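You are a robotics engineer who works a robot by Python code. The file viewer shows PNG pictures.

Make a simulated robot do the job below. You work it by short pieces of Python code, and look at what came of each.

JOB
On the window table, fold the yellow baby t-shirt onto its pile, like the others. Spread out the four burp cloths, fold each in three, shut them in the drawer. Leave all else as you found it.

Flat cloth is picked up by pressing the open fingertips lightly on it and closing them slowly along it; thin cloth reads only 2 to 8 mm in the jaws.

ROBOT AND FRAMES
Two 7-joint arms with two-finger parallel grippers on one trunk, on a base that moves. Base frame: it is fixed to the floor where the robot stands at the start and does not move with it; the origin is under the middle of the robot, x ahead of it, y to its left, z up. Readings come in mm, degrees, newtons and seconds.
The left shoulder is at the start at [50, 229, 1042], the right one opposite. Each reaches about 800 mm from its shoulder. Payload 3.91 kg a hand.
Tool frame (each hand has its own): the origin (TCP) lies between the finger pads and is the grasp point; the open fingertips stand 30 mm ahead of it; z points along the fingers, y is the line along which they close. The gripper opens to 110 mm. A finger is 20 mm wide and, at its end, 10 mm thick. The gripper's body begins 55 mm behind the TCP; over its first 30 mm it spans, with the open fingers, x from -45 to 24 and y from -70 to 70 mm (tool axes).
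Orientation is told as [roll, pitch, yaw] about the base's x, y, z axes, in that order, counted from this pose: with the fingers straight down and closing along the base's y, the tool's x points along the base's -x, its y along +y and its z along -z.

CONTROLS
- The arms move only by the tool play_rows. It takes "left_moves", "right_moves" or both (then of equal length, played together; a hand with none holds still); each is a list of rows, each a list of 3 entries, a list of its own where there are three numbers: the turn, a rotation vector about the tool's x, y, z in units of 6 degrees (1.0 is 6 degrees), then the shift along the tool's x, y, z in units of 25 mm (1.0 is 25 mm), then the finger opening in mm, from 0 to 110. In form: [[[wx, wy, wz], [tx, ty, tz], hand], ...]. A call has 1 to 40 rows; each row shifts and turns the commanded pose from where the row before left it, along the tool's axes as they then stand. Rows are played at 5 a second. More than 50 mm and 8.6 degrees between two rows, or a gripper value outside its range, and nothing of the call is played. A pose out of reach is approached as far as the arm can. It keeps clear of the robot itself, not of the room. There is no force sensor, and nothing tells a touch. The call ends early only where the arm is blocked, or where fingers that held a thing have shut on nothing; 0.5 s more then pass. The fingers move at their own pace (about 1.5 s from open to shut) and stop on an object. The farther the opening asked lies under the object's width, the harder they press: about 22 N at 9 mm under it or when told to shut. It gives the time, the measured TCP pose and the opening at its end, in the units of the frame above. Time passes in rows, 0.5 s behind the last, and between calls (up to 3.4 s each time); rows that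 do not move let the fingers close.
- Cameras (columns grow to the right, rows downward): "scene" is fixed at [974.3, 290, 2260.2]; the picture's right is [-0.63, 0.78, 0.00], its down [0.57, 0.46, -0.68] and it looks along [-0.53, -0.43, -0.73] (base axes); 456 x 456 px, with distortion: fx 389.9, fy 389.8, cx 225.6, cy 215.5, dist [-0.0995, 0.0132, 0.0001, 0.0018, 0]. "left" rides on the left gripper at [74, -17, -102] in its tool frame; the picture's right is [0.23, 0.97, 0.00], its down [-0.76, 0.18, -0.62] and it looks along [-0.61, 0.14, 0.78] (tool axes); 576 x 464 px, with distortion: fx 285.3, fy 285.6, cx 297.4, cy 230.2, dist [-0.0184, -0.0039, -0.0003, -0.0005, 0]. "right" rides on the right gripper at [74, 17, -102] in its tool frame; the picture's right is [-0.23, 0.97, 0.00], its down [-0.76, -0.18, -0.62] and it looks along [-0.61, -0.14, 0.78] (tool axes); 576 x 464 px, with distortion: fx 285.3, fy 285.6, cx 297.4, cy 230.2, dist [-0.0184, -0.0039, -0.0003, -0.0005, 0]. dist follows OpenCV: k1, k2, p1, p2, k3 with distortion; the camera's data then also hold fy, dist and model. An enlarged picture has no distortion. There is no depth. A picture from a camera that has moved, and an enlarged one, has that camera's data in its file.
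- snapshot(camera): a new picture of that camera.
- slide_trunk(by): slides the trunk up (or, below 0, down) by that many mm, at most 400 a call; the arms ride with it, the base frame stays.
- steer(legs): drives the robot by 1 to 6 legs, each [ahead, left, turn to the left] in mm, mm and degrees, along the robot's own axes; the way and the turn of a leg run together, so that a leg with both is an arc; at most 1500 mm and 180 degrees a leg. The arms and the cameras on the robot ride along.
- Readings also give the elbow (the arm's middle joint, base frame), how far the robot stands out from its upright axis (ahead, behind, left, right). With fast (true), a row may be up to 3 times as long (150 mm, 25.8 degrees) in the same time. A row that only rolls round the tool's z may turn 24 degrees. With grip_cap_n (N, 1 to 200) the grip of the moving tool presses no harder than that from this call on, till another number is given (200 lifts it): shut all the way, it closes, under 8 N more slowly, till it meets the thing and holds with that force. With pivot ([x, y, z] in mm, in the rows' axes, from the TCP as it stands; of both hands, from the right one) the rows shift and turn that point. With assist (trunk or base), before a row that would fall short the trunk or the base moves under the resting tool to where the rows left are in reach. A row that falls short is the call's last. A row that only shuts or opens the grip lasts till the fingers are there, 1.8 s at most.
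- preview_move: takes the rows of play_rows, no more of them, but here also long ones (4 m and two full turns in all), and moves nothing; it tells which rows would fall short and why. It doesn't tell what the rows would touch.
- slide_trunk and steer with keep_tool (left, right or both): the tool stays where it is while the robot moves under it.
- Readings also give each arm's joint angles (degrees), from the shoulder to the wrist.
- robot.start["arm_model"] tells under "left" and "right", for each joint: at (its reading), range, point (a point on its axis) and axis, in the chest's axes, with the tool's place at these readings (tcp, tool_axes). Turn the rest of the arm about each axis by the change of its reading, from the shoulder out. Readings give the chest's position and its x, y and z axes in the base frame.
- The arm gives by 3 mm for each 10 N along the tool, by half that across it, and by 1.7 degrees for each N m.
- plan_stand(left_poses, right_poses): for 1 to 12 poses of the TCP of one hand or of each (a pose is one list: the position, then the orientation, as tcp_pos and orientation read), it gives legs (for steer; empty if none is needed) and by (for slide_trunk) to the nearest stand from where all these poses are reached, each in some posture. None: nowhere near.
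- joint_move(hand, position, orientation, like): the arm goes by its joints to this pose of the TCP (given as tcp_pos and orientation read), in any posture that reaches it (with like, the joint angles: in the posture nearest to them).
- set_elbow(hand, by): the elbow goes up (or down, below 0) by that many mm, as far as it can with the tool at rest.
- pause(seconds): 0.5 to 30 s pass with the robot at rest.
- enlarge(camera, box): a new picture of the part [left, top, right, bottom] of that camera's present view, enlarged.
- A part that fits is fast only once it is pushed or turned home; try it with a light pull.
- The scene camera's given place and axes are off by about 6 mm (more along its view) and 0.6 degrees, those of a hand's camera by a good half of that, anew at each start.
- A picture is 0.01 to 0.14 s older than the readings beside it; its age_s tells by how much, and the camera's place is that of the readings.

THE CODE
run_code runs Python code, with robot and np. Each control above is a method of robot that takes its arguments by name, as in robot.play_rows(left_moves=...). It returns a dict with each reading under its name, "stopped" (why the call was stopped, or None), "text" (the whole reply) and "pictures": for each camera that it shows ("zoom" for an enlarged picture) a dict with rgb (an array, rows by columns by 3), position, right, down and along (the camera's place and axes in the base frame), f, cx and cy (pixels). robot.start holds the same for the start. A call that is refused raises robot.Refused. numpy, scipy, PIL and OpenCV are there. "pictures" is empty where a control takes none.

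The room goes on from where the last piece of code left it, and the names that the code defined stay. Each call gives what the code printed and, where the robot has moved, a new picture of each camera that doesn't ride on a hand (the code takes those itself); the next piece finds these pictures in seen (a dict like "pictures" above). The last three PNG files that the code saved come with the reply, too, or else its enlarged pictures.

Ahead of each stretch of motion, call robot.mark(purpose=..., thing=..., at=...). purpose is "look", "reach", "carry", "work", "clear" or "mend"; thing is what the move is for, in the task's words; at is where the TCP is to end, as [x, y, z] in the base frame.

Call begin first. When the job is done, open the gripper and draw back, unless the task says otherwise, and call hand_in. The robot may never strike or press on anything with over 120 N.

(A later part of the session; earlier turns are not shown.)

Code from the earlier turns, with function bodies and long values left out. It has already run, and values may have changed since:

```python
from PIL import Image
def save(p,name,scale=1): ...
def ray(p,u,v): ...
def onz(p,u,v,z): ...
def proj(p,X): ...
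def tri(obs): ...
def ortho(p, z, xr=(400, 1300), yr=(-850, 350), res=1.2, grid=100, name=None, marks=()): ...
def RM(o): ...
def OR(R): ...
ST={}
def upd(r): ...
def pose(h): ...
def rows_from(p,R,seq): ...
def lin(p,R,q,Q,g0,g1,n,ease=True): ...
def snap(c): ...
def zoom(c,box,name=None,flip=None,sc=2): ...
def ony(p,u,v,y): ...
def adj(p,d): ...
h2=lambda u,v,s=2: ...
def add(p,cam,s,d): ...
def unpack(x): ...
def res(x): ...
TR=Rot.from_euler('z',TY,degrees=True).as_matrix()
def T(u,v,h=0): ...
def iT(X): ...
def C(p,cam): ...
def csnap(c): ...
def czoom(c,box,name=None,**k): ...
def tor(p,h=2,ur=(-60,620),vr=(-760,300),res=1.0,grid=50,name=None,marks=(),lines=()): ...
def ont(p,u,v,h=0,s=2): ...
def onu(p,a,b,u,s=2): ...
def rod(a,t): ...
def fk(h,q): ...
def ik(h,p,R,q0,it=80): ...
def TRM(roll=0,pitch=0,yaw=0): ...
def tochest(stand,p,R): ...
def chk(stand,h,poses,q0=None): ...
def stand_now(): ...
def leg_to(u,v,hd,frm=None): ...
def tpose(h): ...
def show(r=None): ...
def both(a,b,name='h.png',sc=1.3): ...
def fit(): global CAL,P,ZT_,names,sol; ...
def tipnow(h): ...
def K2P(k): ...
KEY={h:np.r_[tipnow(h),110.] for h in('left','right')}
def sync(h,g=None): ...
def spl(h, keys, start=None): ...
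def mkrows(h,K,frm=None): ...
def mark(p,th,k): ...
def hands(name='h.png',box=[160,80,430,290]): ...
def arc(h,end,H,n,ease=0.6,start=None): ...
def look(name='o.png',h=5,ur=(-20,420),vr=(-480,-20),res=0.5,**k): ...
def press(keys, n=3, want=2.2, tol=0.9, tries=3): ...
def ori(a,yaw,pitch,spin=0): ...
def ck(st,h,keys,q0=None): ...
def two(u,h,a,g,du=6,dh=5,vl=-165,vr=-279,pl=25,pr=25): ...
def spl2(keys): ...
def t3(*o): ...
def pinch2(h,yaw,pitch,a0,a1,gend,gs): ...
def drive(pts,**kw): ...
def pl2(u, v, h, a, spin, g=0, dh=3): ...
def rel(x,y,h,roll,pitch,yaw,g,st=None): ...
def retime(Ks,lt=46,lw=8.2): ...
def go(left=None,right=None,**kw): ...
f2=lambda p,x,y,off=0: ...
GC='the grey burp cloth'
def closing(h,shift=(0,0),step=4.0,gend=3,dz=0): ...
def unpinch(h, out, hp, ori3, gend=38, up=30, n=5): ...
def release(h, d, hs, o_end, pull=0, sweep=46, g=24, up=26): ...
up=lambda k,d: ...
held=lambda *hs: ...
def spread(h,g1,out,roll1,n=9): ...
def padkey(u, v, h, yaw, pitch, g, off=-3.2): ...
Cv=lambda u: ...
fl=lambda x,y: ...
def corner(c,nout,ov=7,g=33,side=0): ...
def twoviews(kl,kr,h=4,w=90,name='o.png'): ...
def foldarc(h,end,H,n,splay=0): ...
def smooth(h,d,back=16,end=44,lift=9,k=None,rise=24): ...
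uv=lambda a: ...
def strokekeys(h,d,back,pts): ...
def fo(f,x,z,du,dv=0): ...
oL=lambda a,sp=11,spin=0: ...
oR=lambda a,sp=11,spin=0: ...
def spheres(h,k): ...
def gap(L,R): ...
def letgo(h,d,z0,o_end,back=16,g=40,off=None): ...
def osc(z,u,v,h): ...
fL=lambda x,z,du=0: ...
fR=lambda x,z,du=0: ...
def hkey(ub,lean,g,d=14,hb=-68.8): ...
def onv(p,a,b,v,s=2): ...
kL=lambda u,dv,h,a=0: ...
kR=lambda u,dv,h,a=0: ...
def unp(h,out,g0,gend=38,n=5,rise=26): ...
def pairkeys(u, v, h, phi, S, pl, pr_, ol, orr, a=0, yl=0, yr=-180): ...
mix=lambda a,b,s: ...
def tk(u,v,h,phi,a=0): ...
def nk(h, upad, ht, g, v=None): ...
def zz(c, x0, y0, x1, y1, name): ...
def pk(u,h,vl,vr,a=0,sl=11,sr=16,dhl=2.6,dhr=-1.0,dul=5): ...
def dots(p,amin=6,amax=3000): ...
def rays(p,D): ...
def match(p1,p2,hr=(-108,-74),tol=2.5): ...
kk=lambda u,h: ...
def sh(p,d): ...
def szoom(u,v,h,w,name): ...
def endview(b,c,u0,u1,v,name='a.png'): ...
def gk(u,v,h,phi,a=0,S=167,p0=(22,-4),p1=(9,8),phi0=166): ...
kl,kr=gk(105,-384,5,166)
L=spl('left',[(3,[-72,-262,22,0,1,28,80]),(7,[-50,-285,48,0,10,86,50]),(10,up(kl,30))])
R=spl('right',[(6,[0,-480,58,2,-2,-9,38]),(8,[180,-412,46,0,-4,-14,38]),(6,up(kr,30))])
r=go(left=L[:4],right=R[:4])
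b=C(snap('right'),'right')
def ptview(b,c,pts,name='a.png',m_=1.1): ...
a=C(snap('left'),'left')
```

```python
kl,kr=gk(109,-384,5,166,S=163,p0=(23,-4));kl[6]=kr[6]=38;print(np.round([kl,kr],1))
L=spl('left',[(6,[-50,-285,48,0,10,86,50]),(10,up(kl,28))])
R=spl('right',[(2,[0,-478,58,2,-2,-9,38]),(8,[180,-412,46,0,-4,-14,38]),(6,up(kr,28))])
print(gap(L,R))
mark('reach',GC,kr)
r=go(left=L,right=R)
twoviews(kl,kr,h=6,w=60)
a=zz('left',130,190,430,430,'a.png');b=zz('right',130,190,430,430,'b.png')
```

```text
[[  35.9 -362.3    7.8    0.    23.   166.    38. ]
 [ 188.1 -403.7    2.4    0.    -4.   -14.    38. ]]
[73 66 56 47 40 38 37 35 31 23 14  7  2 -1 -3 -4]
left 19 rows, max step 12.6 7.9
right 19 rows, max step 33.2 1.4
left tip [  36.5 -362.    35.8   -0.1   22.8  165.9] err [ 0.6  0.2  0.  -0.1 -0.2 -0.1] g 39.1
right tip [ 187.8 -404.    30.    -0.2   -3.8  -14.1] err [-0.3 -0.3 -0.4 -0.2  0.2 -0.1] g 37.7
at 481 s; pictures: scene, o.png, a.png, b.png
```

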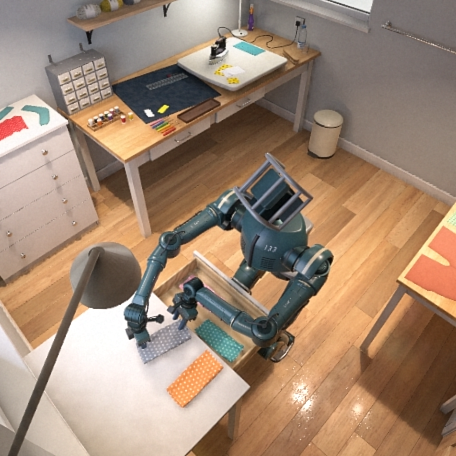

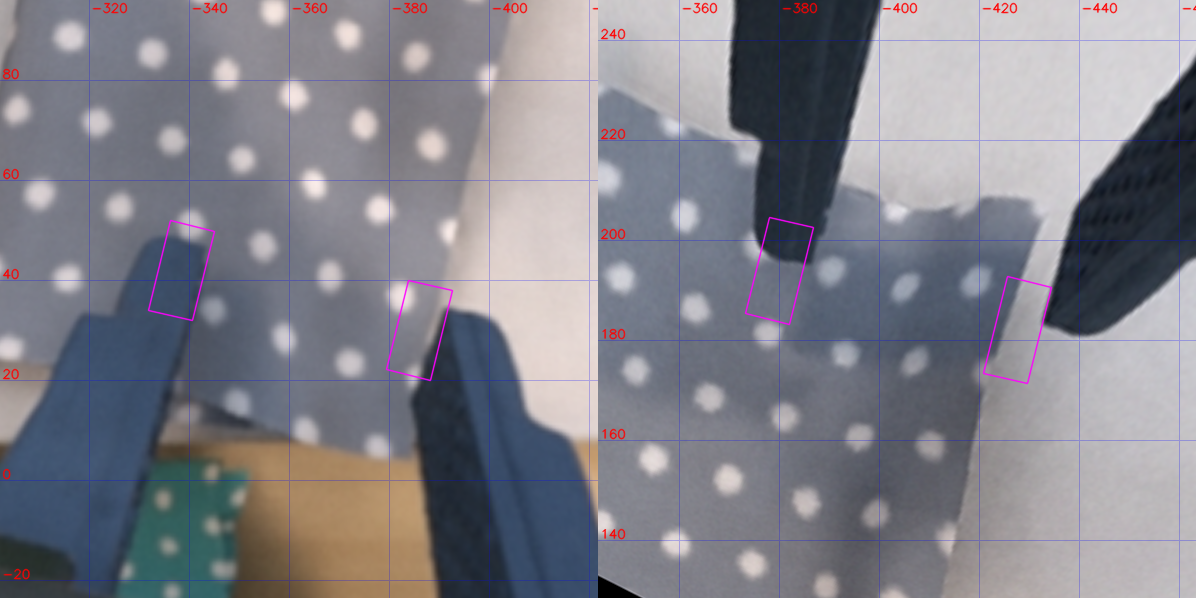

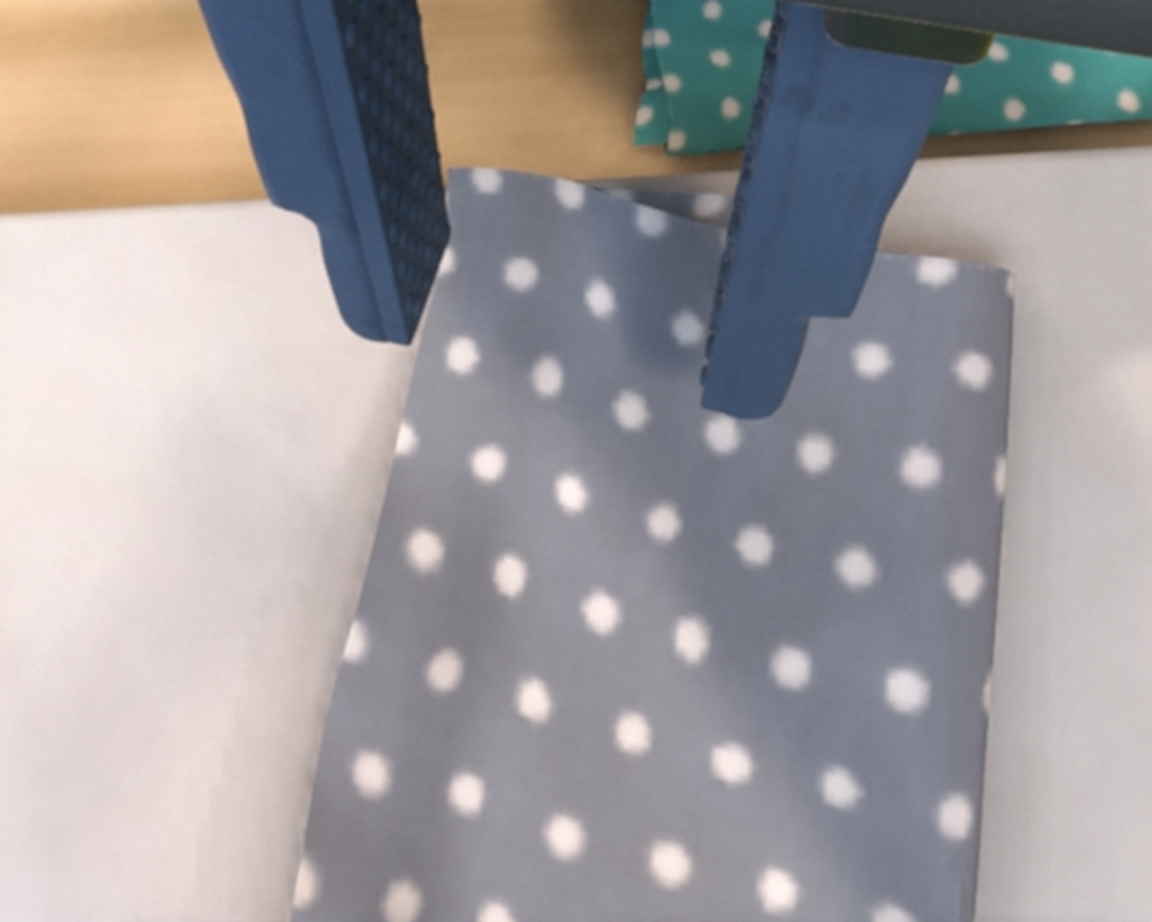

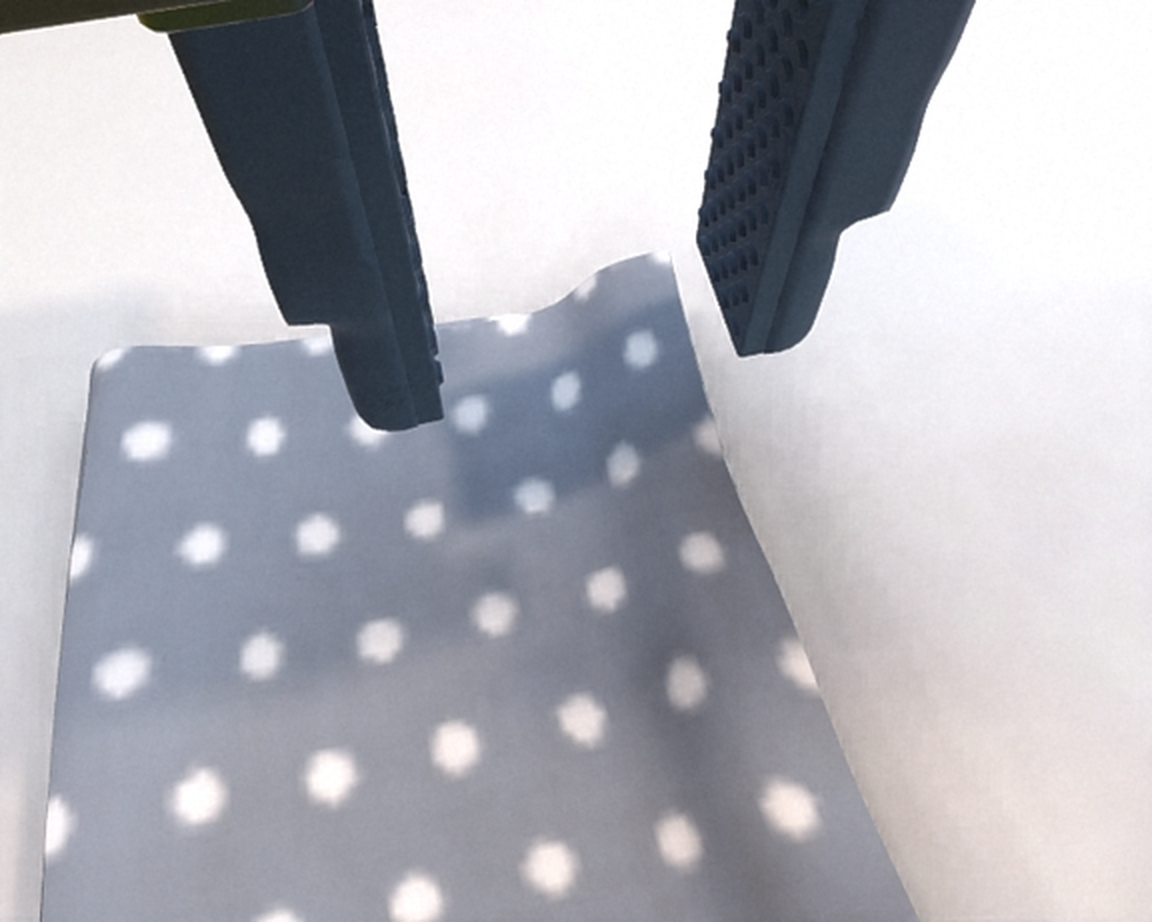

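```python
z1=szoom(205,-395,5,16,'a.png')
```

```text
at 481 s; pictures: a.png
```

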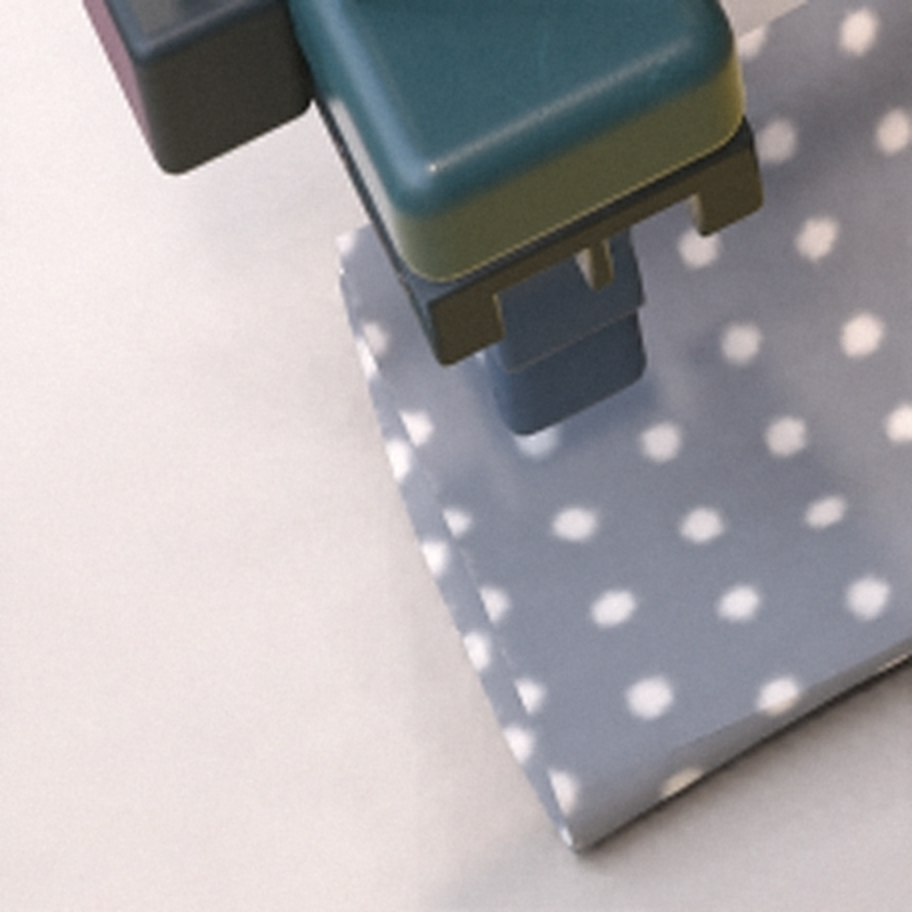

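```python
kl=[37,-357.4,7.0,0,23,166,36];kr=[190.5,-394,-1.0,0,-4,-14,36]
mark('reach',GC,kr)
r=press(dict(left=kl,right=kr),n=4,want=2.4)
a=zz('left',160,200,400,390,'a.png');b=zz('right',160,200,400,390,'b.png')
```

```text
left tip [  37.8 -357.8    8.8    0.    23.1  165.9] err [ 0.8 -0.4  1.8  0.   0.1 -0.1] g 36.0
right tip [ 190.3 -393.5    0.3   -0.1   -3.8  -14. ] err [-0.2  0.5  1.3 -0.1  0.2 -0. ] g 33.8
right tip [ 190.3 -393.     0.1   -0.    -4.   -13.8] err [-0.2  1.   2.2  0.   0.   0.2] g 34.1
at 483 s; pictures: scene, a.png, b.png
```

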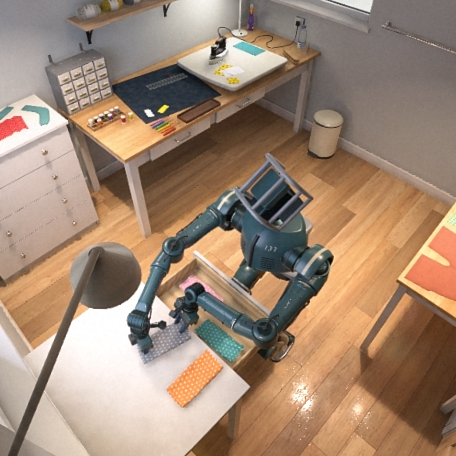

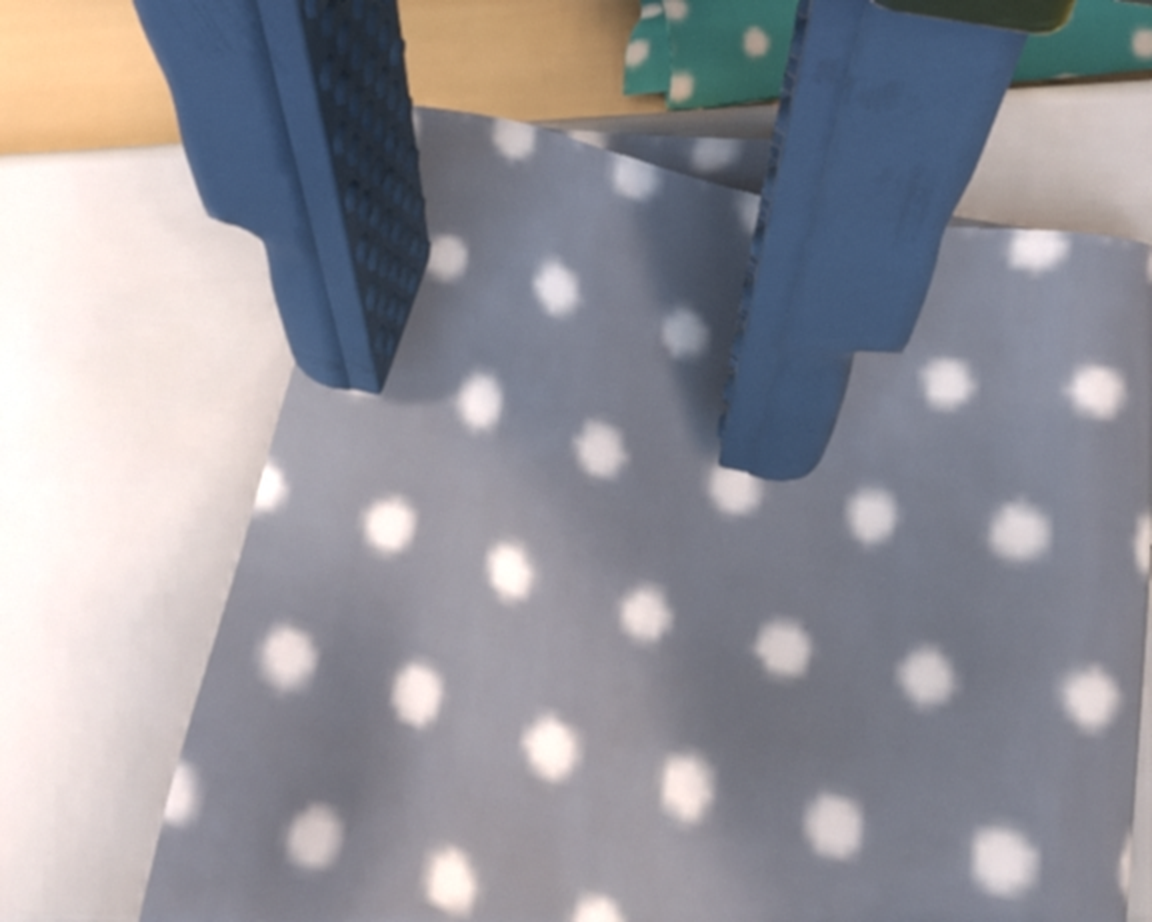

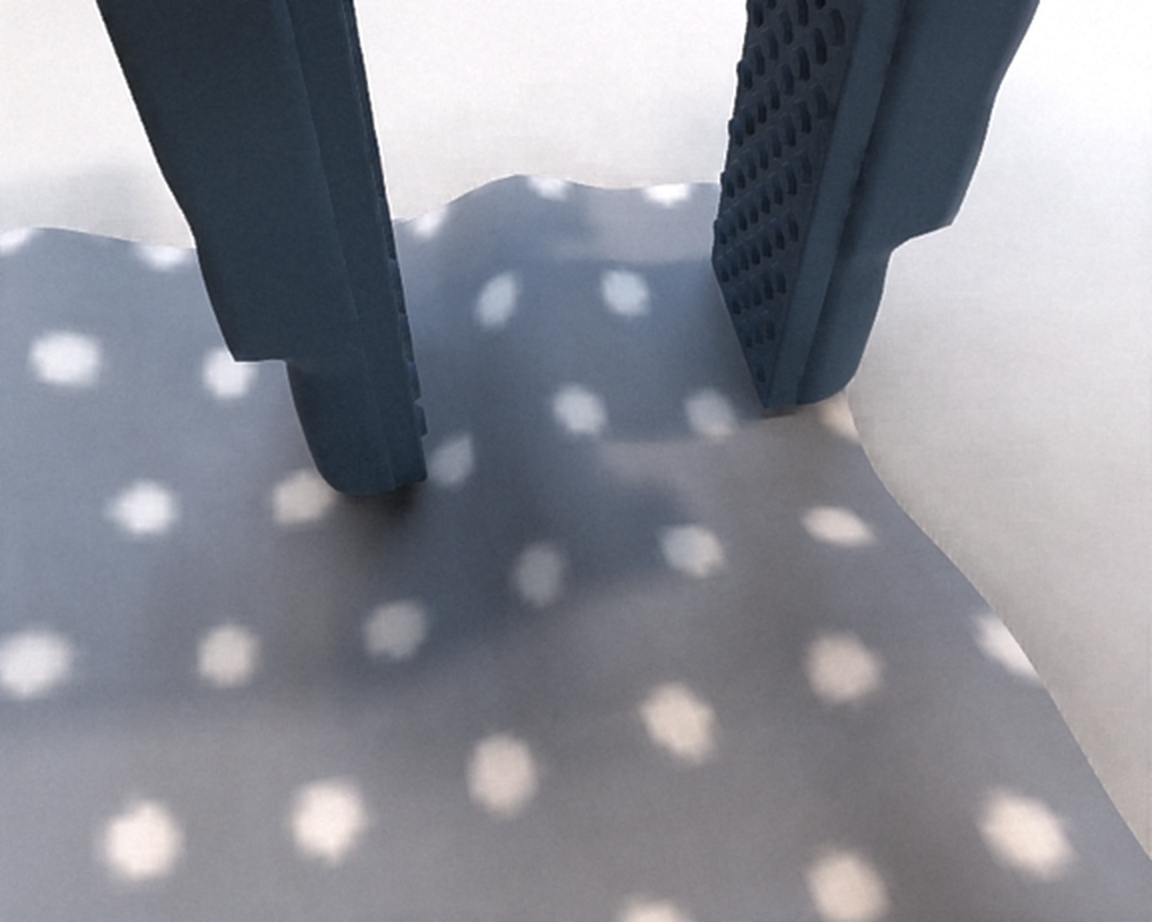

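```python
def gk2(u,v,h,phi,a=0): 
    s=np.clip((167-phi)/77,0,1)
    return pairkeys(u,v,h,phi,162,mix(23,16,s),mix(-4,7,s),mix((6,2,3.8),(5,2,2.8),s),mix((0,0,-4.2),(0.5,0,-1.8),s),a)
sh_=(14.5*0.24,14.5*0.97)
print(np.round(gk2(114,-362.5,4,167.7),1),KEY['left'][:2]+sh_,KEY['right'][:2]+sh_)
path=[(3,112,-360,44,166,0),(4,84,-385,78,145,0),(4,20,-435,82,118,0),(4,-32,-468,58,94,-2),(3,-41,-474,2,90,-6),(3,-42,-474,-50,90,-8),(3,-68,-474,-63,90,-4),(3,-93,-474,-84,90,0),(1,-96,-474,-92,90,0),(2,-93,-474,-101,90,0)]
keys=[(p[0],gk2(*p[1:])) for p in path]
mark('reach',GC,KEY['right'])
r=go(left=closing('left',shift=sh_,gend=7),right=closing('right',shift=sh_,gend=7),quiet=True)
K=spl2(keys);print(gap(K['left'],K['right']))
if min(ST['left_grip_width'],ST['right_grip_width'])>3.5:
    mark('carry',GC,K['right'][-1])
    r=go(**K)
a=zz('left',160,200,400,390,'a.png');b=zz('right',160,200,400,390,'b.png')
z=look('o.png',-103,ur=(-300,20),vr=(-620,-80),res=0.5)
```

```text
[[  40.9 -343.2    7.8    0.    23.   167.7    0. ]
 [ 193.1 -379.8   -0.2    0.    -4.   -12.3    0. ]] [  40.5 -343.3] [ 194.  -379.9]
left tip [  41.9 -344.2    9.2    0.2   23.5  166.1] err [ 1.4 -0.8  2.2  0.2  0.5  0.1] g 7.0
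right tip [ 193.6 -380.1    0.4   -0.1   -4.   -14. ] err [-0.4 -0.1  2.5 -0.1  0.  -0. ] g 10.1
[-2 -2 -3 -4 -5 -5 -3 -2 -1 -1 -1 -1  0  1  2  2  3  3  3  3  3  3  3  3
  3  3  3  3  3  3]
left 30 rows, max step 21.1 7.1
right 30 rows, max step 33.0 7.3
left tip [ -88.1 -392.1  -97.6    0.1   16.2   89.9] err [-0.1 -1.1  0.6  0.1  0.2 -0.1] g 5.3
right tip [ -93.2 -554.2 -102.4    0.     7.   -90.3] err [-0.7  0.8  0.4  0.   0.  -0.3] g 9.1
at 497 s; pictures: scene, a.png, b.png, o.png
```

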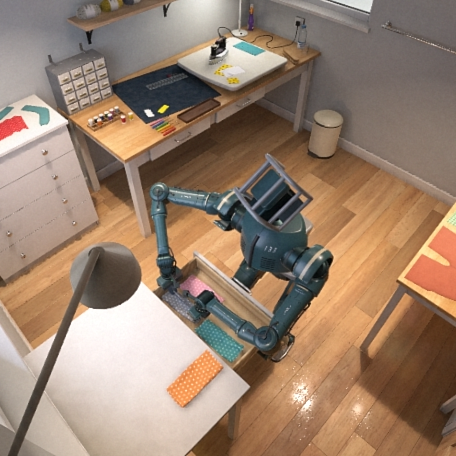

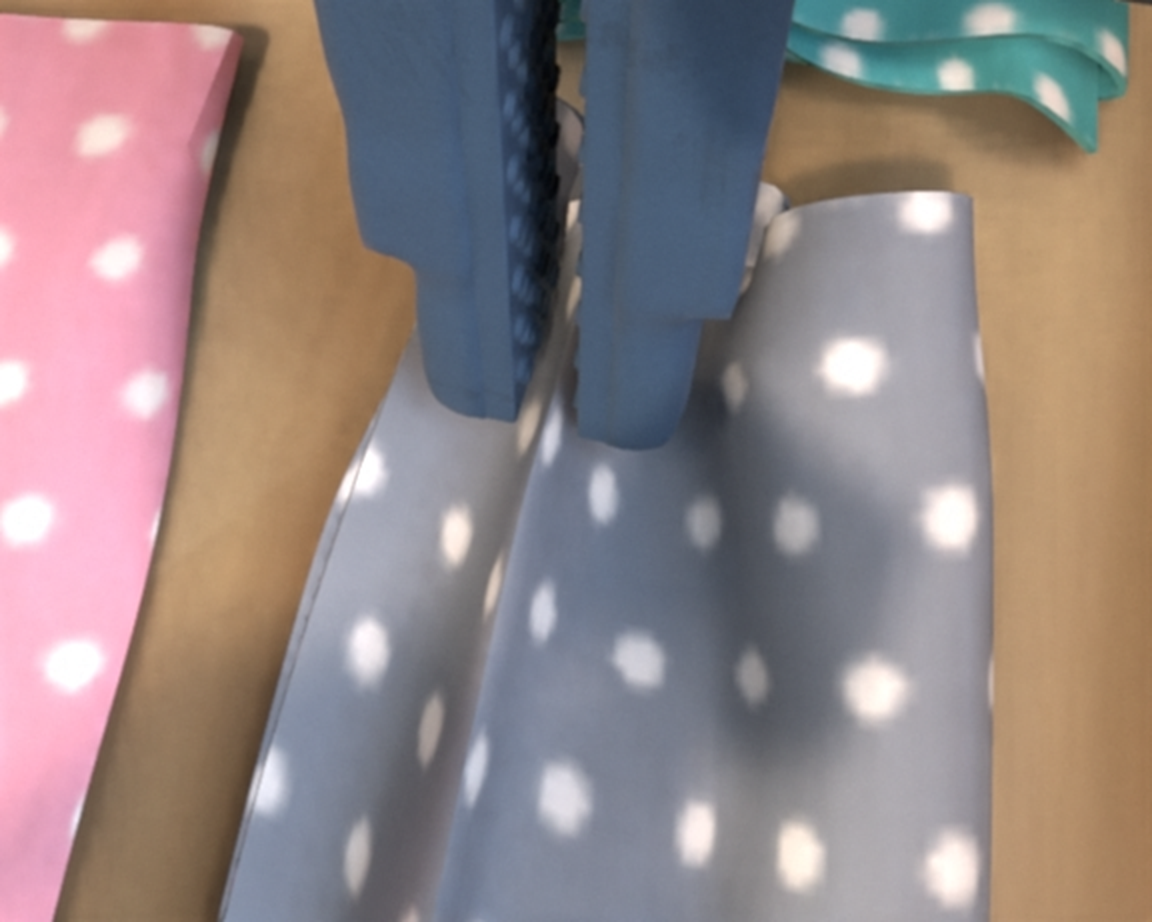

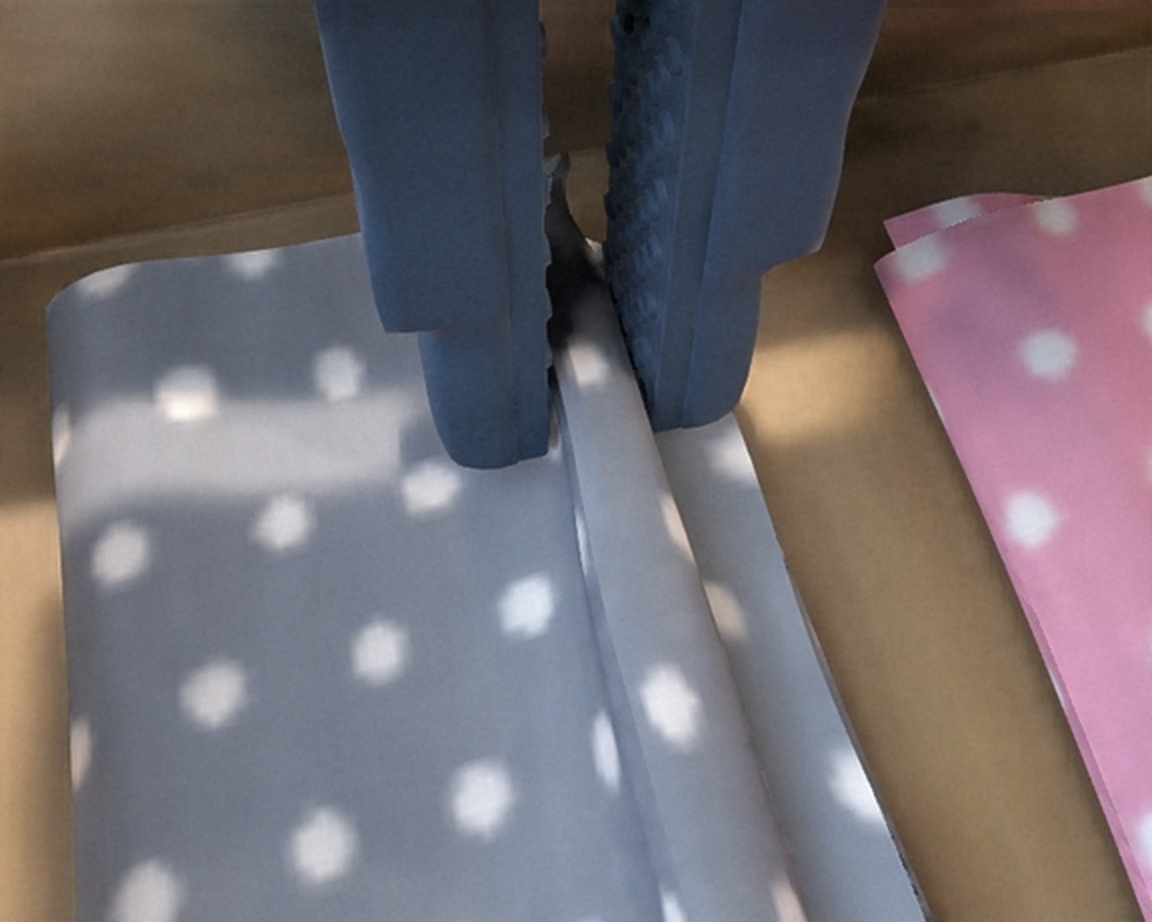

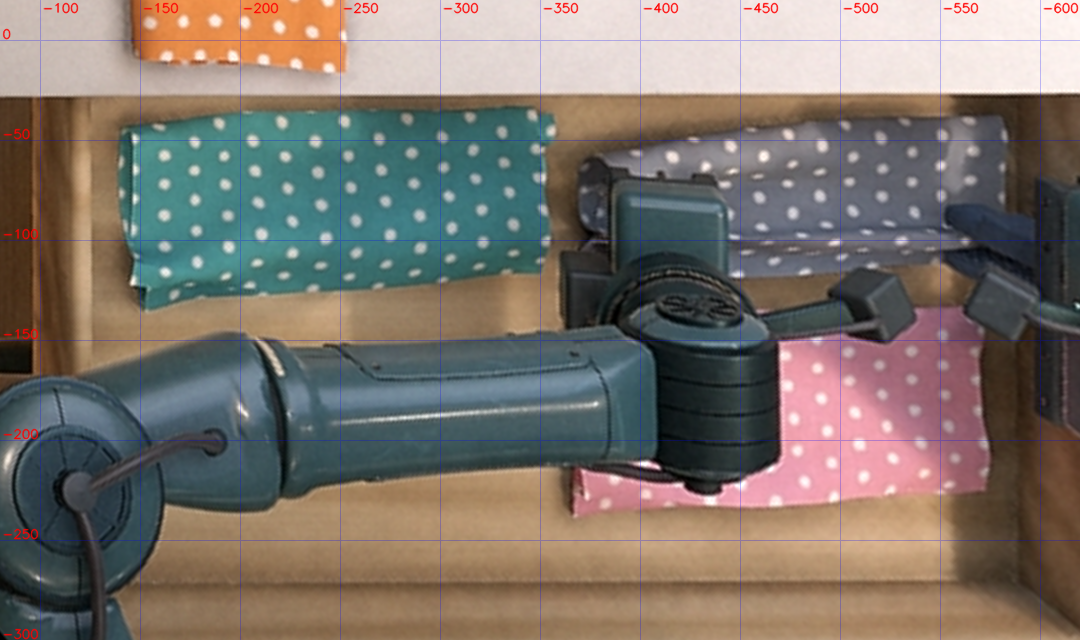

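```python
z1=szoom(-330,-330,-70,45,'a.png')
print(stand_now(),ST['chest position'],ST['chest axes'],ST.get('stands out'))
def campose(h,k):
    p,R=K2P(np.array(list(k)+[0],float))[:2]
    R=R if np.shape(R)==(3,3) else None
    return p,R
p0=snap('left');pt,Rt=pose('left')
rel=lambda v:Rt.T@np.array(v)
k=[-69.8,-262.5,29,0.2,2.3,36.2];Rk=TR@RM(k[3:6]);pk_=T(*k[:3])-30*Rk[:,2]
old=dict(p0);old['position']=pk_+Rk@rel(p0['position']-pt)
for n in('right','down','along'): old[n]=Rk@rel(p0[n])
old['rgb']=np.array(Image.open('c.png').convert('RGB').resize((576,464)))[::-1,::-1].copy()
tor(C(old,'left'),-103,ur=(-300,0),vr=(-400,-100),res=0.5,grid=20,name='b.png');
```

```text
[-455.  -286.3   -0.2 1040.1] [52.5, -182.8, 1040.1] [[0.9948, -0.1022, 0.0002], [0.1022, 0.9948, 0.0], [-0.0002, 0.0001, 1.0]] [420.0, 300.0, 310.0, 570.0]
at 497 s; pictures: a.png, b.png
```

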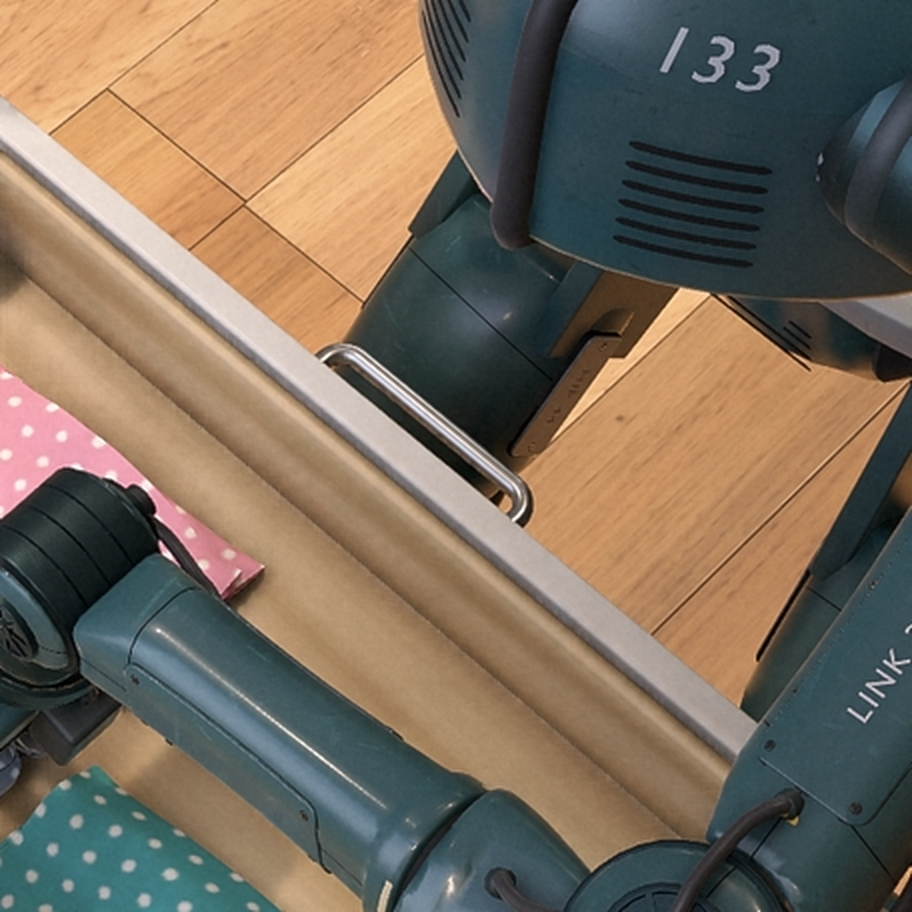

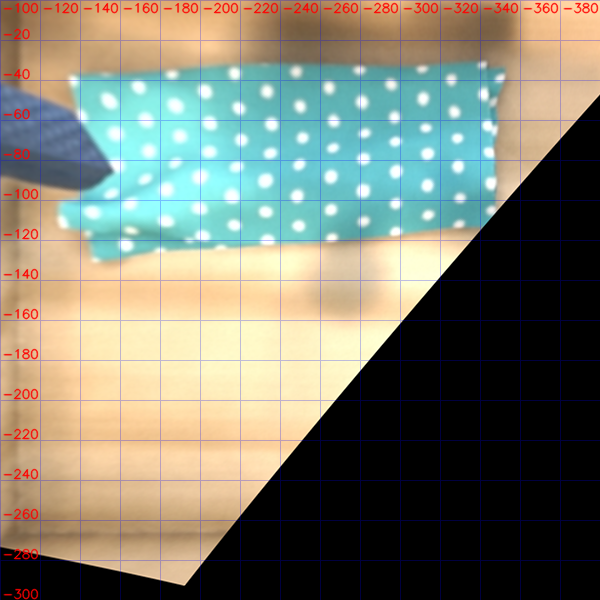

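```python
z1=szoom(-80,-380,-100,14,'a.png')
a0=C(snap('left'),'left');b0=C(snap('right'),'right')
im=[tor(p,h,ur=(-160,-20),vr=(-600,-340),res=0.3,grid=20) for p,h in((a0,-100),(b0,-103))]
Image.fromarray(np.vstack(im)).save('o.png')
```

```text
at 497 s; pictures: a.png, o.png
```

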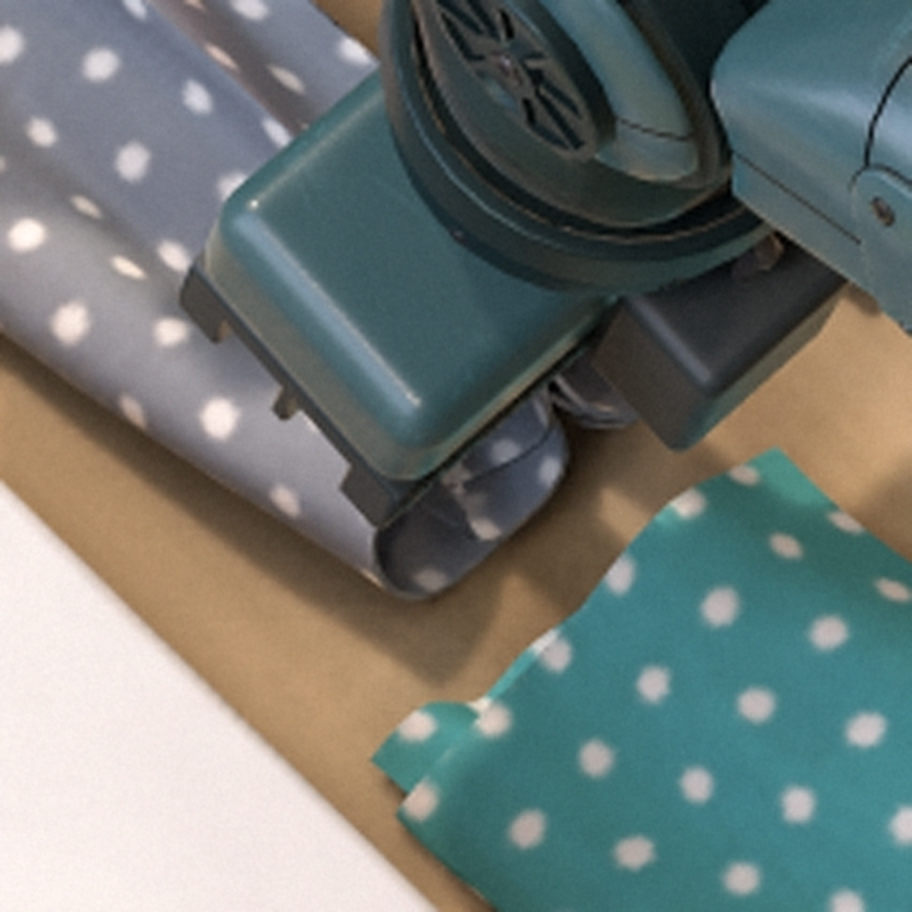

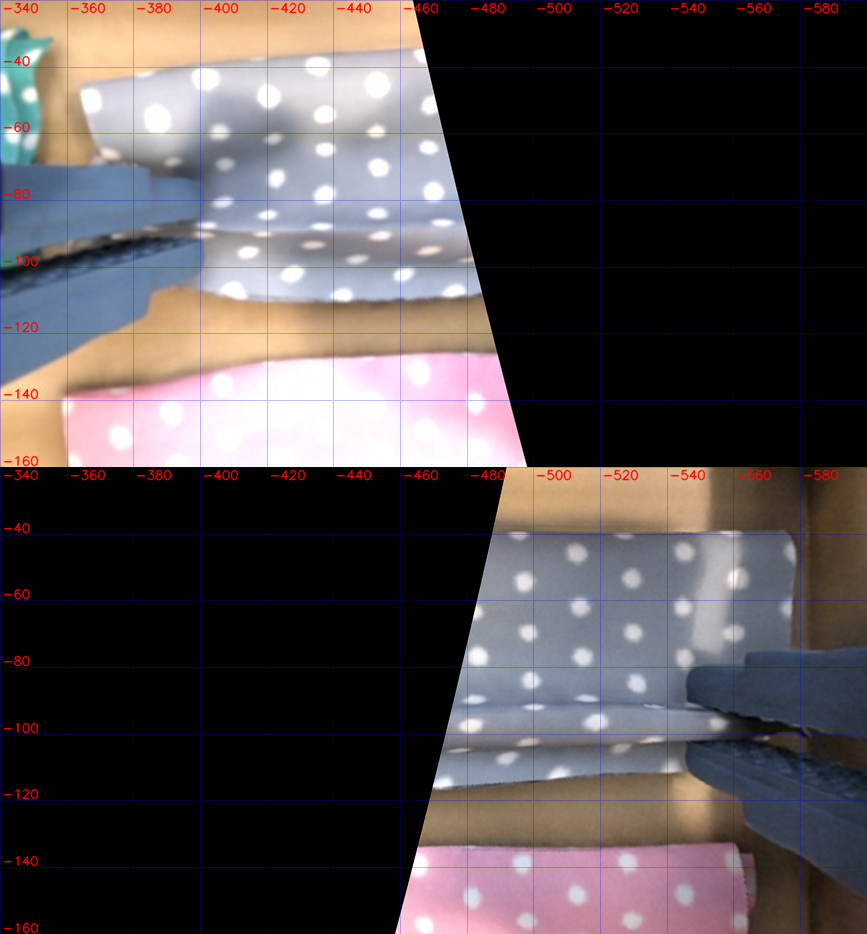

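```python
kl=KEY['left'].copy();kr=KEY['right'].copy();kl[2]=-103.3;kr[2]=-108.3;kl[0]+=1;kr[0]+=1
mark('carry',GC,kr)
r=go(left=spl('left',[(2,kl)]),right=spl('right',[(2,kr)]))
L=unp('left',(-0.66,0),5.5,gend=37,n=6,rise=34);R=unp('right',(-0.66,0),9,gend=37,n=6,rise=34)
L[1:8,2]-=np.linspace(0,1.0,7);R[1:8,2]-=np.linspace(0,1.0,7)
mark('clear',GC,R[-1])
r=go(left=L,right=R)
a0=C(snap('left'),'left');b0=C(snap('right'),'right');both(a0,b0,'h.png',1.5)
im=[tor(p,h,ur=(-160,-10),vr=(-600,-340),res=0.3,grid=20) for p,h in((a0,-100),(b0,-103))]
Image.fromarray(np.vstack(im)).save('o.png')
z1=szoom(-80,-440,-100,32,'a.png')
```

```text
left 2 rows, max step 2.6 0
right 2 rows, max step 2.8 0
left tip [ -87.1 -392.1 -101.4    0.1   16.3   89.9] err [-0.1 -1.1  1.9  0.1  0.3 -0.1] g 5.3
right tip [ -92.1 -554.1 -107.1    0.     7.   -90.2] err [-0.6  0.9  1.2  0.   0.  -0.2] g 9.1
left 10 rows, max step 23.8 0
right 10 rows, max step 23.8 0
left tip [ -96.8 -390.5  -69.9    0.    15.9   90.1] err [ 0.6  0.5 -0.6  0.  -0.1  0.1] g 36.7
right tip [-100.7 -555.   -74.8    0.     6.9  -89.9] err [ 0.1  0.  -0.5  0.  -0.1  0.1] g 37.2
at 501 s; pictures: scene, h.png, o.png, a.png
```

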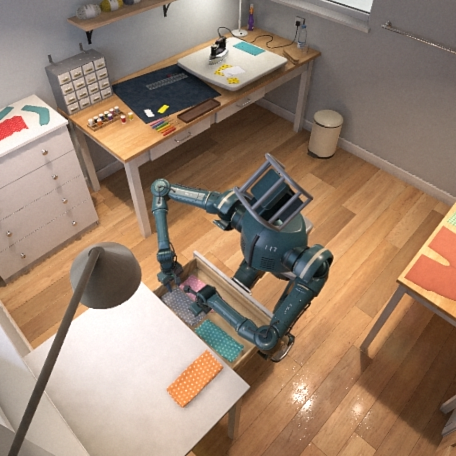

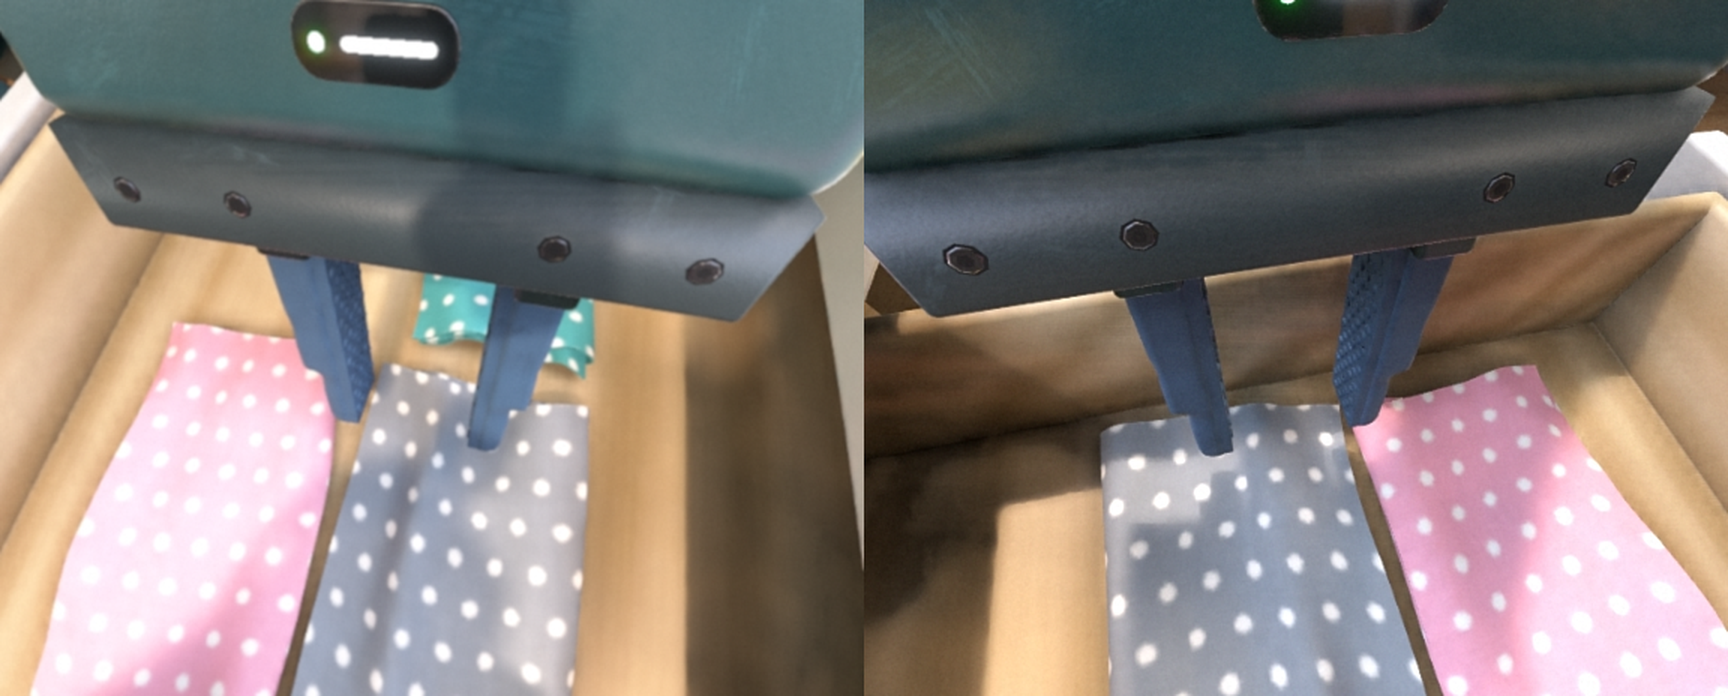

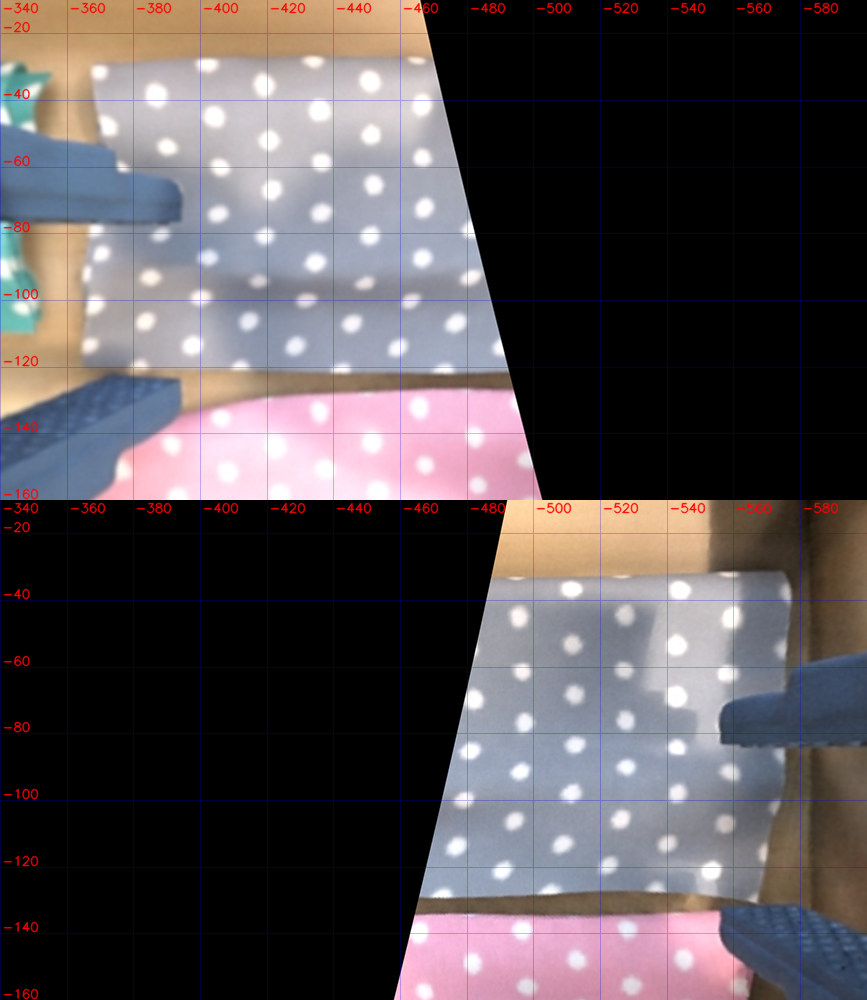

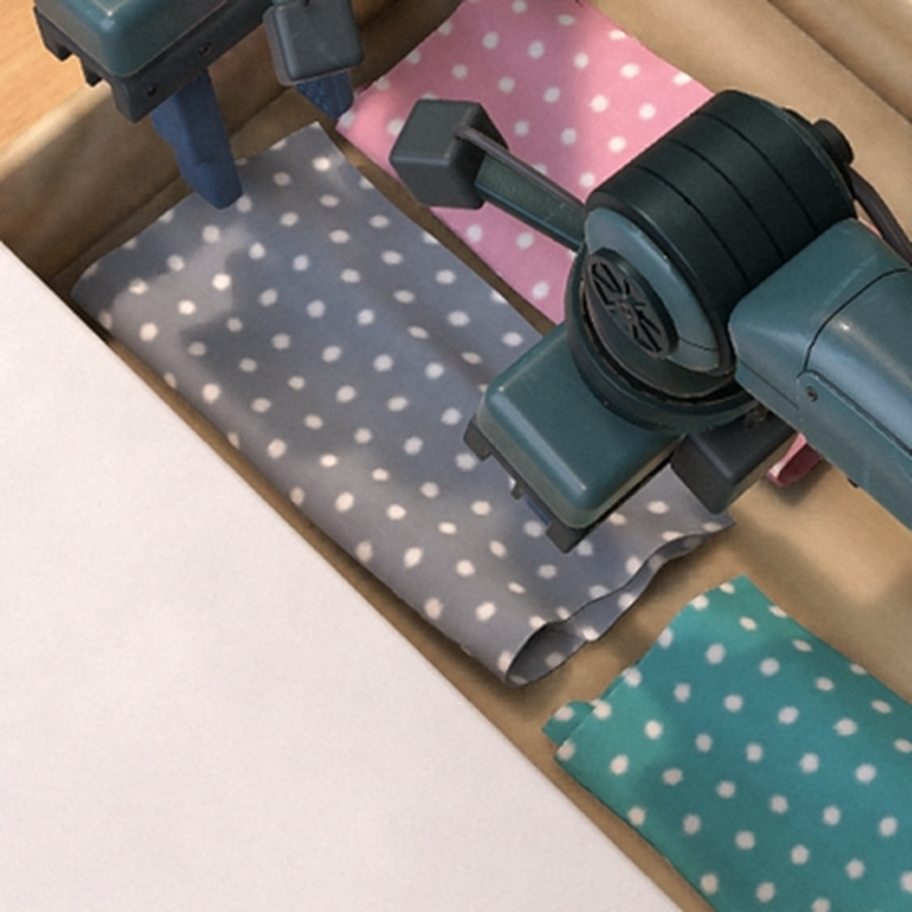

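```python
z1=szoom(222,-170,5,18,'a.png')
def ok_(u,v,h,phi,a=0,S=171,p0=(-10,29),p1=(8,12),phi0=1.6):
    s=np.clip((phi-phi0)/(90-phi0),0,1)
    return pairkeys(u,v,h,phi,S,mix(p0[0],p1[0],s),mix(p0[1],p1[1],s),mix((6,2,3),(5,2,2.2),s),mix((0,0,-0.5),(0.5,0,-2),s),a)
st=stand_now()
seq=[ok_(121,-185.5,33,1.6),ok_(121,-185.5,5,1.6),ok_(118,-171,45,1.6),ok_(80,-190,80,30),ok_(10,-220,80,62),ok_(-80,-240,60,90)]
print(np.round(seq[1],1))
ck(st,'left',[KEY['left'],[-80,-360,20,0,12,80,36],[40,-240,60,0,0,35,36]]+[s[0] for s in seq])
ck(st,'right',[KEY['right'],[-95,-540,20,0,8,-96,36],[-30,-380,60,0,16,-135,36]]+[s[1] for s in seq])
print([int(gap([s[0]],[s[1]])[0]) for s in seq])
```

```text
[[ 212.5 -181.1    8.     0.   -10.     1.6    0. ]
 [  35.5 -187.9    4.5    0.    29.  -178.4    0. ]]
   left [ -97. -391.  -69.    0.   16.   90.] err 0 [  75    9  -96   99 -107   68    2] wrist [ 358.  -42. -118.] elb [348. 256. -82.]
   left [ -80. -360.   20.    0.   12.   80.] err 0 [ 85  12 -89 101 -92  79 -11] wrist [383. -27. -25.] elb [356. 272. -26.]
   left [  40. -240.   60.    0.    0.   35.] err 0 [ 92  19 -89  84 -88  91 -80] wrist [495.  48.  20.] elb [349. 312.  11.]
   left [ 212. -181.   36.    0.  -10.    2.] err 0 [  90    6  -91   37  -95   81 -147] wrist [629. 107.  -8.] elb [360. 242.  -2.]
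   left [ 212. -181.    8.    0.  -10.    2.] err 0 [  87    6  -92   36  -95   78 -147] wrist [629. 107. -36.] elb [360. 240. -17.]
   left [ 209. -167.   48.    0.  -10.    2.] err 0 [  91    9  -91   41  -94   82 -146] wrist [626. 121.   4.] elb [359. 260.   4.]
   left [ 160. -145.   83.    0.   -4.   30.] err 0 [  94   17  -90   55  -91   92 -112] wrist [600. 136.  42.] elb [351. 303.  23.]
   left [  55. -143.   82.    0.    2.   62.] err 0 [ 93  33 -87  86 -85  94 -64] wrist [514. 154.  42.] elb [320. 382.  16.]
   left [ -75. -152.   62.    0.    8.   90.] err 0 [ 90  48 -86 121 -86  86 -17] wrist [379. 166.  20.] elb [272. 446.   2.]
   right [-101. -555.  -74.    0.    7.  -90.] err 0 [  93   68 -117  121  -98   63  -37] wrist [ 355. -294. -116.] elb [ 181. -511.   -3.]
   right [ -95. -540.   20.    0.    8.  -96.] err 0 [ 104   70 -110  126  -86   74  -30] wrist [ 358. -283.  -22.] elb [ 171. -514.   22.]
   right [ -30. -380.   60.    0.   16. -135.] err 0 [ 105   41 -105  119  -91   67   33] wrist [ 383. -135.   11.] elb [ 290. -417.   58.]
   right [  36. -188.   32.    0.   29. -178.] err 0 [  99   -3 -106   88 -110   75   95] wrist [383.  97. -35.] elb [ 355. -192.   43.]
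   right [  36. -188.    4.    0.   29. -178.] err 0 [  96   -4 -108   87 -113   73   96] wrist [383.  97. -63.] elb [ 357. -188.   28.]
   right [  33. -173.   44.    0.   29. -178.] err 0 [ 100   -6 -104   86 -109   76   94] wrist [380. 112. -23.] elb [ 353. -179.   47.]
   right [   6. -233.   79.    0.   24. -150.] err 0 [ 103   14 -100  103 -100   68   62] wrist [385.  11.  20.] elb [ 348. -283.   67.]
   right [ -30. -295.   78.    0.   17. -118.] err 0 [102  28 -98 110 -87  68  20] wrist [395. -65.  28.] elb [ 327. -357.   57.]
   right [ -80. -326.   58.    0.   12.  -90.] err 0 [100  32 -99 116 -82  71  -8] wrist [376. -84.  13.] elb [ 319. -377.   46.]
[17, 17, 17, 11, 5, 2]
at 501 s; pictures: a.png
```

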